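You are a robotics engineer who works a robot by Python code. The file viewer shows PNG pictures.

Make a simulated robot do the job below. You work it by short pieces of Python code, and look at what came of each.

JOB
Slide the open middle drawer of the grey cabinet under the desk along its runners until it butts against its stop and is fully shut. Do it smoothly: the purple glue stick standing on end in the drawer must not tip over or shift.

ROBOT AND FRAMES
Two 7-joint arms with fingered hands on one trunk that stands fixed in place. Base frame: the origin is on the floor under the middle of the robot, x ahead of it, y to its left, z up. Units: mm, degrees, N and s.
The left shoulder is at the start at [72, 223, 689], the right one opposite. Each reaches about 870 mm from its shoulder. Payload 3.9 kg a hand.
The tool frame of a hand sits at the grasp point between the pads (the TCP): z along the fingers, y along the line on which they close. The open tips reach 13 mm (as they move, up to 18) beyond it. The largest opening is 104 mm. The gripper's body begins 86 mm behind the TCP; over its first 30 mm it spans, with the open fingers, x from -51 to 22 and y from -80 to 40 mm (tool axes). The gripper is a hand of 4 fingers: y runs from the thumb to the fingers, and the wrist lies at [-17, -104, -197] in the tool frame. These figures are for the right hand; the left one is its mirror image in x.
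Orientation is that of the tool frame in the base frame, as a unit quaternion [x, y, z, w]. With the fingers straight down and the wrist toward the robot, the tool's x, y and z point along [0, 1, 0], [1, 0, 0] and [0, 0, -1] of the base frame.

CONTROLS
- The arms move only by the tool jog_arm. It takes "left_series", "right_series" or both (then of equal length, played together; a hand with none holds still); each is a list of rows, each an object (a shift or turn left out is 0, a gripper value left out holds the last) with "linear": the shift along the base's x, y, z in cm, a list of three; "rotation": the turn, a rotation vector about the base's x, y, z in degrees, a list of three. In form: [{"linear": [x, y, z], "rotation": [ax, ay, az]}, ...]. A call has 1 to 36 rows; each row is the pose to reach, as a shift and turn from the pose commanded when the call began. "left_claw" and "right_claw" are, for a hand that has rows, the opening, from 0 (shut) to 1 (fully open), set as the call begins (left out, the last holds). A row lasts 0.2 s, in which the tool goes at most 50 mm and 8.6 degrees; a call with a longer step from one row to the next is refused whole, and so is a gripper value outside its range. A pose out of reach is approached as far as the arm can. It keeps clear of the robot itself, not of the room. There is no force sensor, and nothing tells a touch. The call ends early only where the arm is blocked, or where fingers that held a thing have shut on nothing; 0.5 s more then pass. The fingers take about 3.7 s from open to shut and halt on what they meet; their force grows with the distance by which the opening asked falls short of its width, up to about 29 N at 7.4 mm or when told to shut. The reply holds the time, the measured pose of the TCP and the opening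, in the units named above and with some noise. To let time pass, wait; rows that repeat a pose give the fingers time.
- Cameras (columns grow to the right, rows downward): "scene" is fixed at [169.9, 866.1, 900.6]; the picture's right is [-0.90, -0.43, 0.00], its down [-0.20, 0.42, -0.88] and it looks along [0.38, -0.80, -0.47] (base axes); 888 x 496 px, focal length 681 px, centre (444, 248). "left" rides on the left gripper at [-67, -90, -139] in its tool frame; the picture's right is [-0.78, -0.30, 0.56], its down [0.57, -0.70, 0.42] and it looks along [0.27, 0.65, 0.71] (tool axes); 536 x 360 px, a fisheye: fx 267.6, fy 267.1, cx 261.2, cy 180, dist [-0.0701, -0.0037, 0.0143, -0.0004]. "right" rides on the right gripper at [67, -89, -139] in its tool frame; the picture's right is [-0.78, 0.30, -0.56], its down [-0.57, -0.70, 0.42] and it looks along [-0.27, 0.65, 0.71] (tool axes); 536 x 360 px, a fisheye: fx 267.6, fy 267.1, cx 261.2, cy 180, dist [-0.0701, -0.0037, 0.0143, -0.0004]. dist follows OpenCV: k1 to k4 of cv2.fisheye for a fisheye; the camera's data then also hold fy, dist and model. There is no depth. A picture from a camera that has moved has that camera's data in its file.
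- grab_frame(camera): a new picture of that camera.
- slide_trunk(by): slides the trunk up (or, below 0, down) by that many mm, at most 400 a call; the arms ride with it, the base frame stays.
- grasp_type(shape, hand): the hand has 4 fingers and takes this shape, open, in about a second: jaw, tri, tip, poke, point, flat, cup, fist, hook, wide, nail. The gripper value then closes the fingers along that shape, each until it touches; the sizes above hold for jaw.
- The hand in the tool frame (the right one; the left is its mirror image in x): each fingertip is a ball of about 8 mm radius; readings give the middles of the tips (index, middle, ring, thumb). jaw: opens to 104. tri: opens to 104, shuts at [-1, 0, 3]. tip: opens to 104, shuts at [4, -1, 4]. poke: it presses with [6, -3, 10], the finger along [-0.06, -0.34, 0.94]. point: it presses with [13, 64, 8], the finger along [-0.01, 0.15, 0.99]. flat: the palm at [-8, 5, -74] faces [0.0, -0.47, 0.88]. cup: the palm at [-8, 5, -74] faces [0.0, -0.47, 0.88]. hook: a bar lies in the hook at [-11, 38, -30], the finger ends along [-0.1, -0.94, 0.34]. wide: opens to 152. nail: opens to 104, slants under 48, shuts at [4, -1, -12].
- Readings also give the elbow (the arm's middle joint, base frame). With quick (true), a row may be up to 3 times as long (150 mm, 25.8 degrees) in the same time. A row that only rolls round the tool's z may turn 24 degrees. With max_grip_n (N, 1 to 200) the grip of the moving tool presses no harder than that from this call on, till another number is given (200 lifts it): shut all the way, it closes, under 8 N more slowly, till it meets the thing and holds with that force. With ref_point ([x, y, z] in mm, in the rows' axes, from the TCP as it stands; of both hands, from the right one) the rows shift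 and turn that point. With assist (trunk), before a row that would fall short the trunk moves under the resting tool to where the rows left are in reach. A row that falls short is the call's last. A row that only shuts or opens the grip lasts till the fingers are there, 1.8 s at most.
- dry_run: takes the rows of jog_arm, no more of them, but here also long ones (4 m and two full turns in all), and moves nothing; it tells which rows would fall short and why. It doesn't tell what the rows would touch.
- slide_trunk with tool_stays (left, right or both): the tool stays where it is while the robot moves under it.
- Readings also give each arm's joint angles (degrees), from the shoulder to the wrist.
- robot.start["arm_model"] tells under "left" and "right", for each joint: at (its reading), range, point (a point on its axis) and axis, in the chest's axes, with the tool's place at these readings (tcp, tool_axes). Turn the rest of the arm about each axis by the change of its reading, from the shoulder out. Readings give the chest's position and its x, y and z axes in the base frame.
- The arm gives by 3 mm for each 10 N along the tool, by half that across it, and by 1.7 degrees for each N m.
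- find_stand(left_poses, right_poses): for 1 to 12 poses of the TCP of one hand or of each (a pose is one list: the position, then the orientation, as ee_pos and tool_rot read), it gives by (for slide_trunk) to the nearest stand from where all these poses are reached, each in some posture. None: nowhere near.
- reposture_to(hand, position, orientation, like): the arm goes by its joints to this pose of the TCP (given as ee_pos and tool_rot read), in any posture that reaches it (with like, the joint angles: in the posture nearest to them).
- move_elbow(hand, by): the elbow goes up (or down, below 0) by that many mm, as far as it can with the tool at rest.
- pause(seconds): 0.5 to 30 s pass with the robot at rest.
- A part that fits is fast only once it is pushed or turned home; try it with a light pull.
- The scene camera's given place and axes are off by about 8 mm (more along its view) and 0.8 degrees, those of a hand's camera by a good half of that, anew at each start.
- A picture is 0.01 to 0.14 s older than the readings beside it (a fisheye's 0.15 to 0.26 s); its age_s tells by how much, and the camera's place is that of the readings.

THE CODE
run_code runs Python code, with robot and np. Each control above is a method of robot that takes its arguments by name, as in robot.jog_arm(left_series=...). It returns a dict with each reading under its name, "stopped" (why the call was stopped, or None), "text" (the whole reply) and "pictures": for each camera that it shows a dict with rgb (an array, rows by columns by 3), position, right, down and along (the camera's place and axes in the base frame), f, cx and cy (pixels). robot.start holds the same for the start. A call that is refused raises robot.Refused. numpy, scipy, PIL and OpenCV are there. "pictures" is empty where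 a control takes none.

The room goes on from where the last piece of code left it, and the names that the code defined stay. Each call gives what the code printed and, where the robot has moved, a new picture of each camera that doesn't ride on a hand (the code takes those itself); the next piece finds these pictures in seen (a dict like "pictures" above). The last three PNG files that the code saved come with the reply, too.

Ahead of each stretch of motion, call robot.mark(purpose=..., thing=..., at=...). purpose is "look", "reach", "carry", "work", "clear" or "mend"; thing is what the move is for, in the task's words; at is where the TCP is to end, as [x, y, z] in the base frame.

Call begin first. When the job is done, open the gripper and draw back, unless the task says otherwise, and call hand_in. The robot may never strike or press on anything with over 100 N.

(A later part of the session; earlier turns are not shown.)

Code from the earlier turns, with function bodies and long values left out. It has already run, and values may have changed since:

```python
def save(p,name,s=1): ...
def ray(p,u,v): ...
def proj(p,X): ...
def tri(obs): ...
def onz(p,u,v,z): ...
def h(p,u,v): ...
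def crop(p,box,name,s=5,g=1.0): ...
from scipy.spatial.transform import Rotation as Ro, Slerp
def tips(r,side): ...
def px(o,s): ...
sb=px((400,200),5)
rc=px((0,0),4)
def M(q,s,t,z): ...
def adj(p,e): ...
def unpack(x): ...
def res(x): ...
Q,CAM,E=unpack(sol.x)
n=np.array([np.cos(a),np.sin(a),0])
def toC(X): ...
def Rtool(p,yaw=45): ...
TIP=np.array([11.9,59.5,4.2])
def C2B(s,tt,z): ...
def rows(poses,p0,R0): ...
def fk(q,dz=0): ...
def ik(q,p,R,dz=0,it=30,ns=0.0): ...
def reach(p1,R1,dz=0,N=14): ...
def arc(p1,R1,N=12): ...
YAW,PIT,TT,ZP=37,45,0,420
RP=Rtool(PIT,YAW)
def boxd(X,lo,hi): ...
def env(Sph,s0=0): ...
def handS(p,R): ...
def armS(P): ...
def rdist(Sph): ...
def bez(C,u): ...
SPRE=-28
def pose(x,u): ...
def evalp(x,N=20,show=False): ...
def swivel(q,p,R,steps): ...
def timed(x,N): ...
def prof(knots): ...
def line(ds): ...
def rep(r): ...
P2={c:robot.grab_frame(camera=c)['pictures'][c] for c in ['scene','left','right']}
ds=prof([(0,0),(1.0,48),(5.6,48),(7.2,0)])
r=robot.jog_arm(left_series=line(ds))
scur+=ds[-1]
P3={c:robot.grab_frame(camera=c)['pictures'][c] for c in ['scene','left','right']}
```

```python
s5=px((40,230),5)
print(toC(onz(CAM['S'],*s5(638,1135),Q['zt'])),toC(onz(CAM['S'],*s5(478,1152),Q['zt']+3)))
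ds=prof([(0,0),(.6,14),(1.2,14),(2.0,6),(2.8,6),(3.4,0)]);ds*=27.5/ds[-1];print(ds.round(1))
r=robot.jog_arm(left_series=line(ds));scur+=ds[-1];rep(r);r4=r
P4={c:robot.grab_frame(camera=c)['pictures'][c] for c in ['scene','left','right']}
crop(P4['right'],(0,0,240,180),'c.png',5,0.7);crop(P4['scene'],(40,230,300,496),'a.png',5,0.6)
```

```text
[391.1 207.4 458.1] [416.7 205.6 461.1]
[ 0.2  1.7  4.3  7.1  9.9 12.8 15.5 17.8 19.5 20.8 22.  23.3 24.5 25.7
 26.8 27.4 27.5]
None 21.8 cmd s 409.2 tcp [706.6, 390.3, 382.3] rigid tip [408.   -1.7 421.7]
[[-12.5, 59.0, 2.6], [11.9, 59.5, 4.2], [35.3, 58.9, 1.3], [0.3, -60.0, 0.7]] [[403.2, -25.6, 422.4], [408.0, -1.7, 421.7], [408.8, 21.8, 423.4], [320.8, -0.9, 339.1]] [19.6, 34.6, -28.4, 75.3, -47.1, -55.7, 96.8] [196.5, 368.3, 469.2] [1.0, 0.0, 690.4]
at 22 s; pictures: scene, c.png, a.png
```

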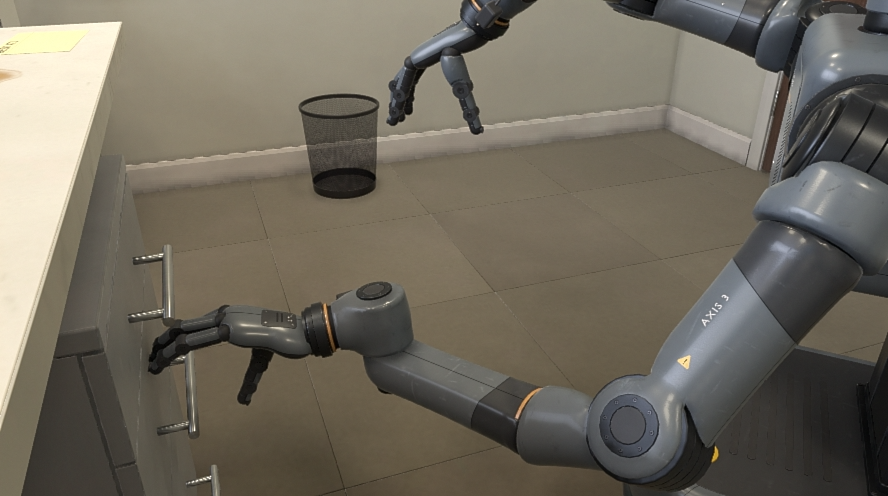

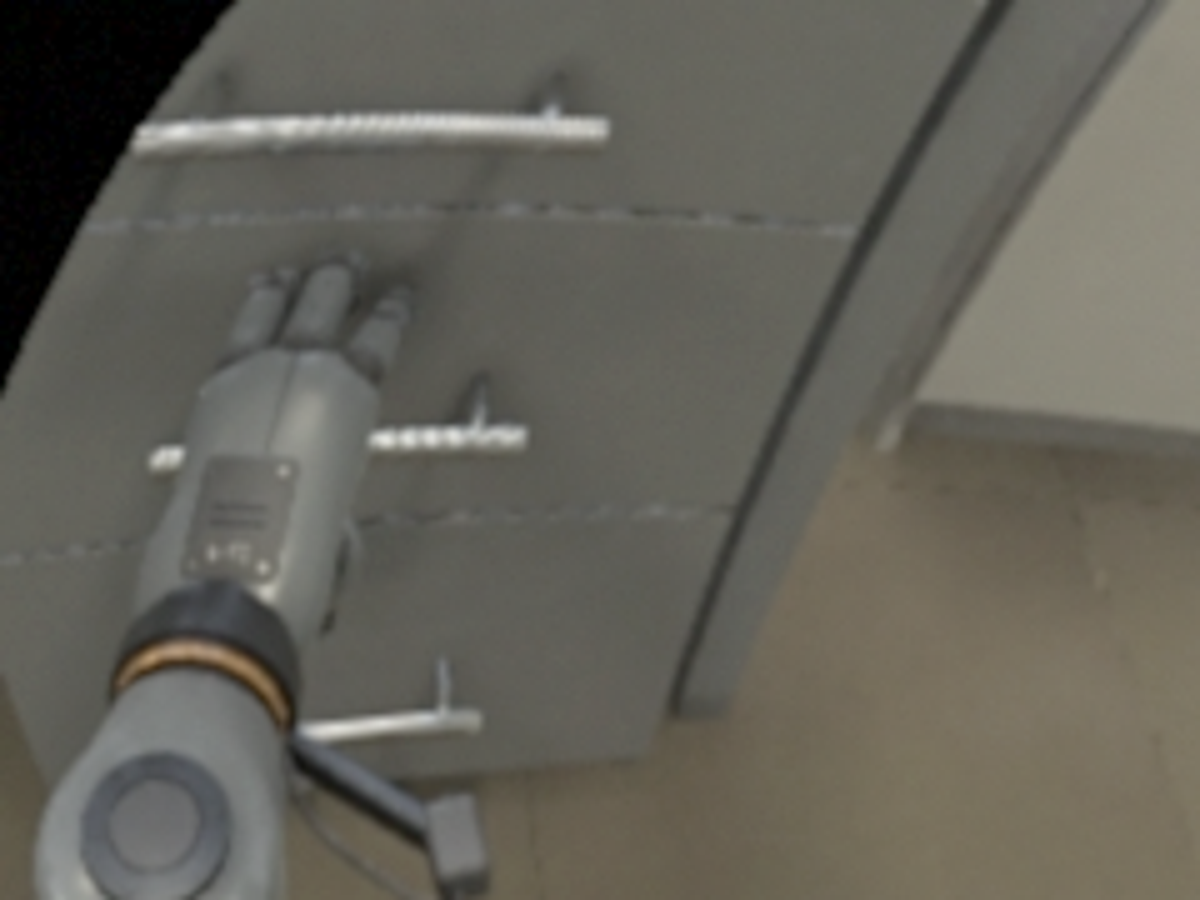

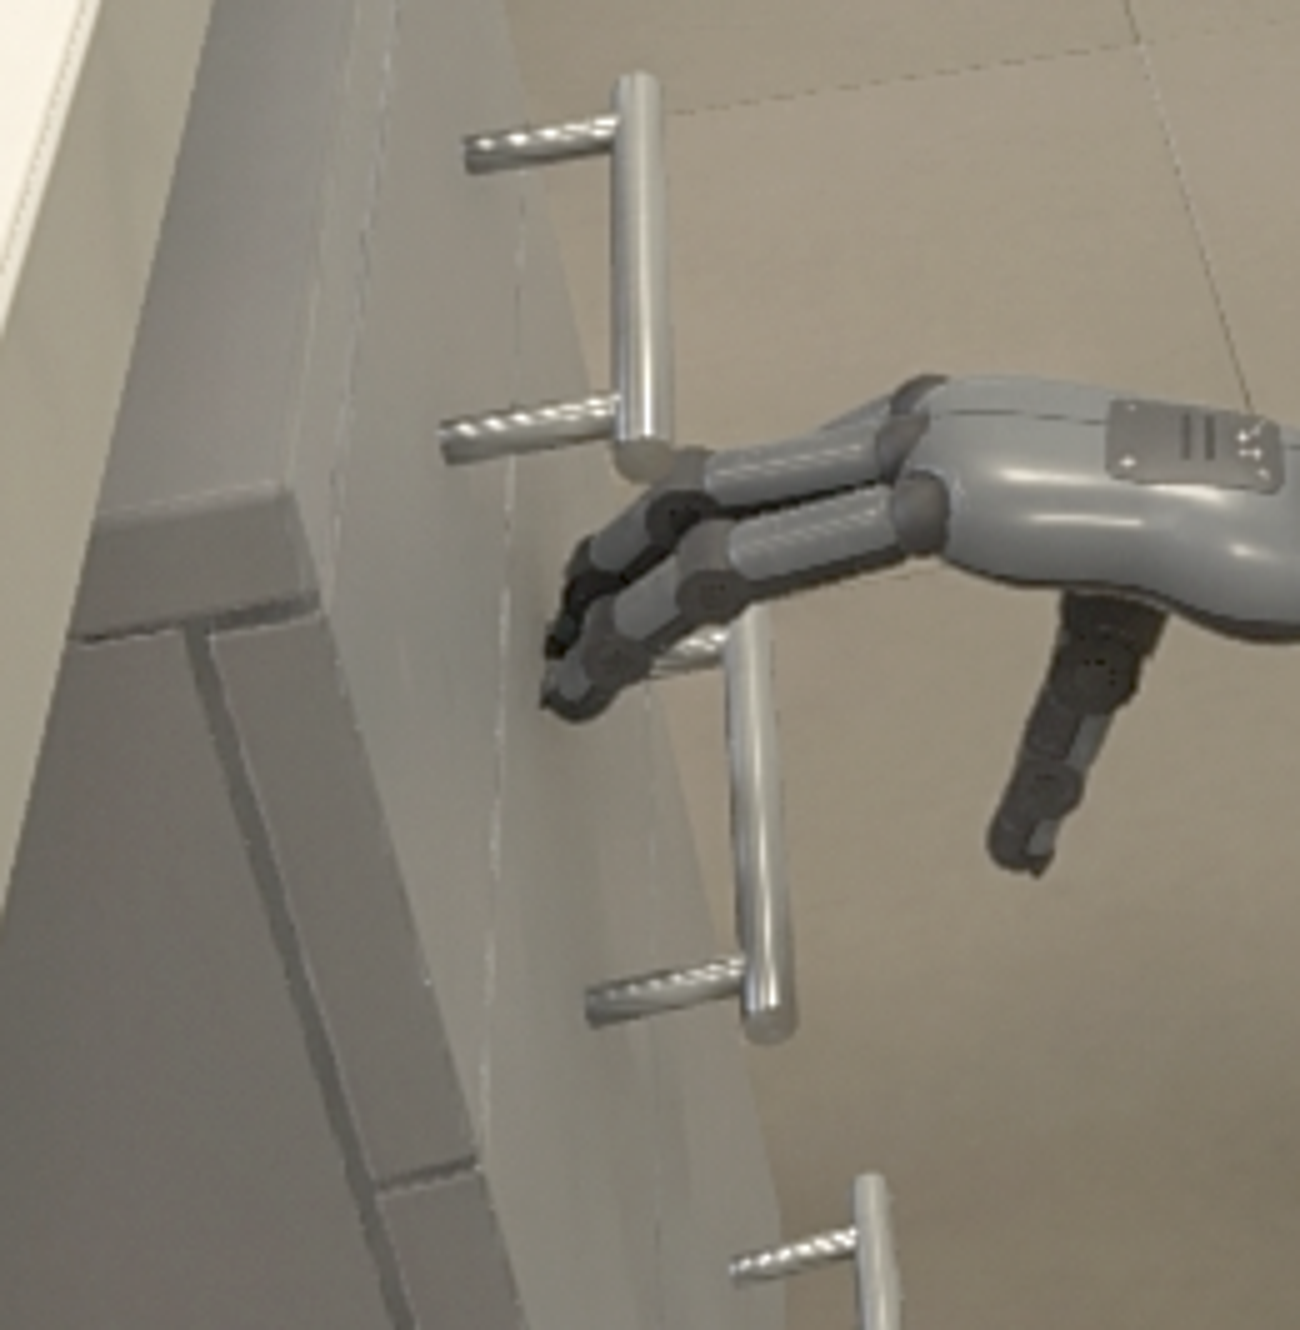

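```python
ds=prof([(0,0),(1.0,150),(2.0,0)])
end=C2B(scur-ds[-1],TT,ZP)-RP.apply(TIP)
robot.mark(purpose='clear',thing='shut middle drawer',at=[float(v) for v in end.round(1)])
r=robot.jog_arm(left_series=line(-ds));scur-=ds[-1];rep(r)
P5={c:robot.grab_frame(camera=c)['pictures'][c] for c in ['scene','left','right']}
save(P5['left'],'l.png',2);crop(P5['scene'],(80,420,170,496),'a.png',12,0.6)
```

```text
None 24.1 cmd s 259.2 tcp [599.3, 285.9, 382.3] rigid tip [258.5   0.3 421.5]
[[-12.5, 59.0, 2.6], [11.9, 59.5, 4.2], [35.2, 59.6, 0.5], [0.3, -60.0, 0.7]] [[253.6, -23.6, 422.2], [258.5, 0.3, 421.5], [259.2, 23.7, 424.3], [171.0, 1.3, 339.3]] [6.1, 29.8, -33.9, 98.4, -54.9, -72.0, 91.2] [128.3, 349.7, 437.2] [1.1, 0.1, 690.4]
at 24 s; pictures: scene, l.png, a.png
```

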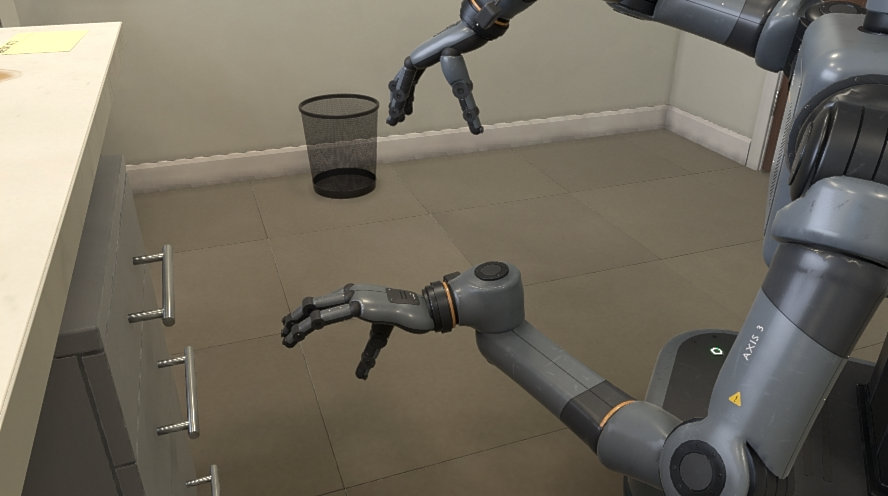

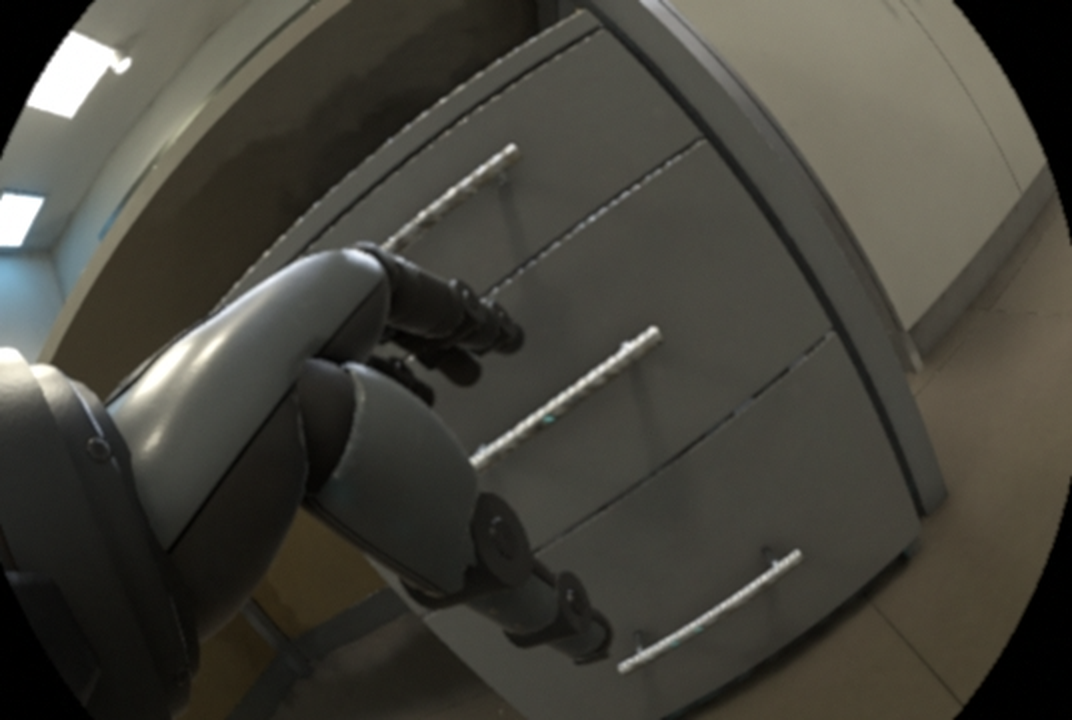

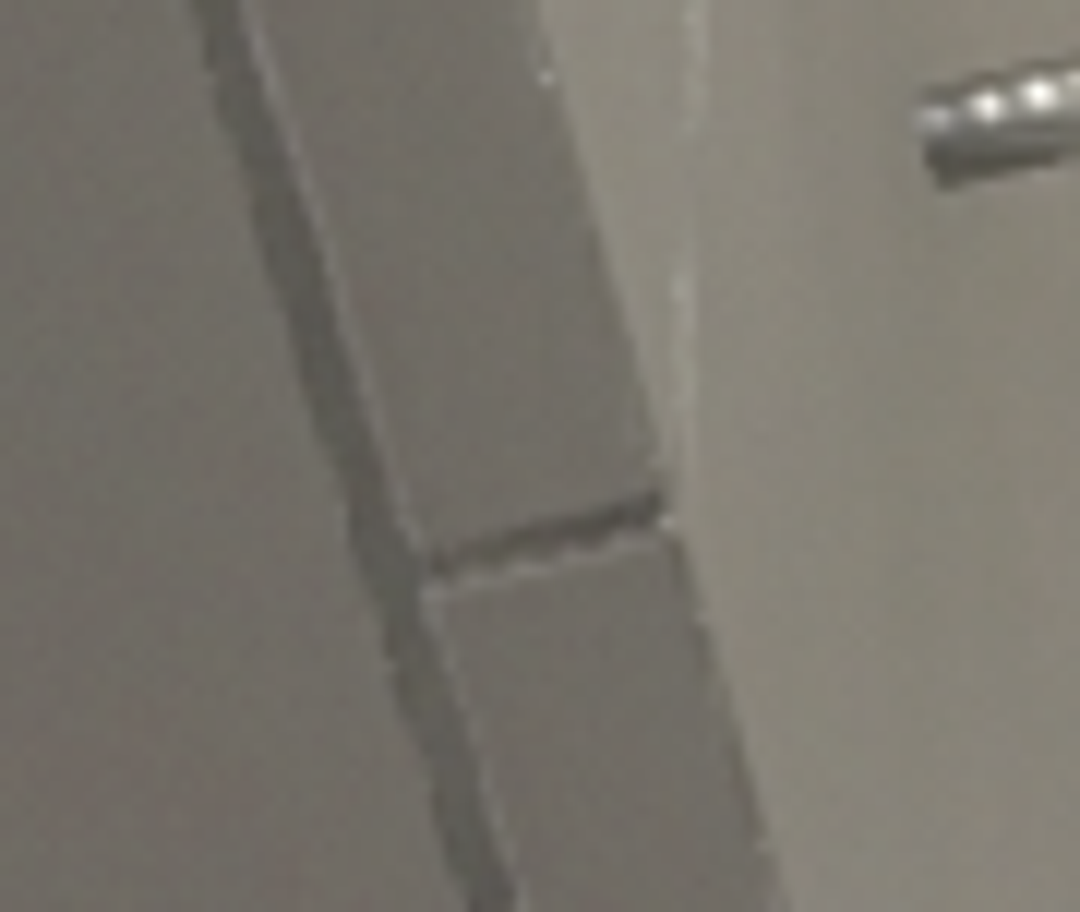

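Request:
hand_in()

```text
Handed in.
```

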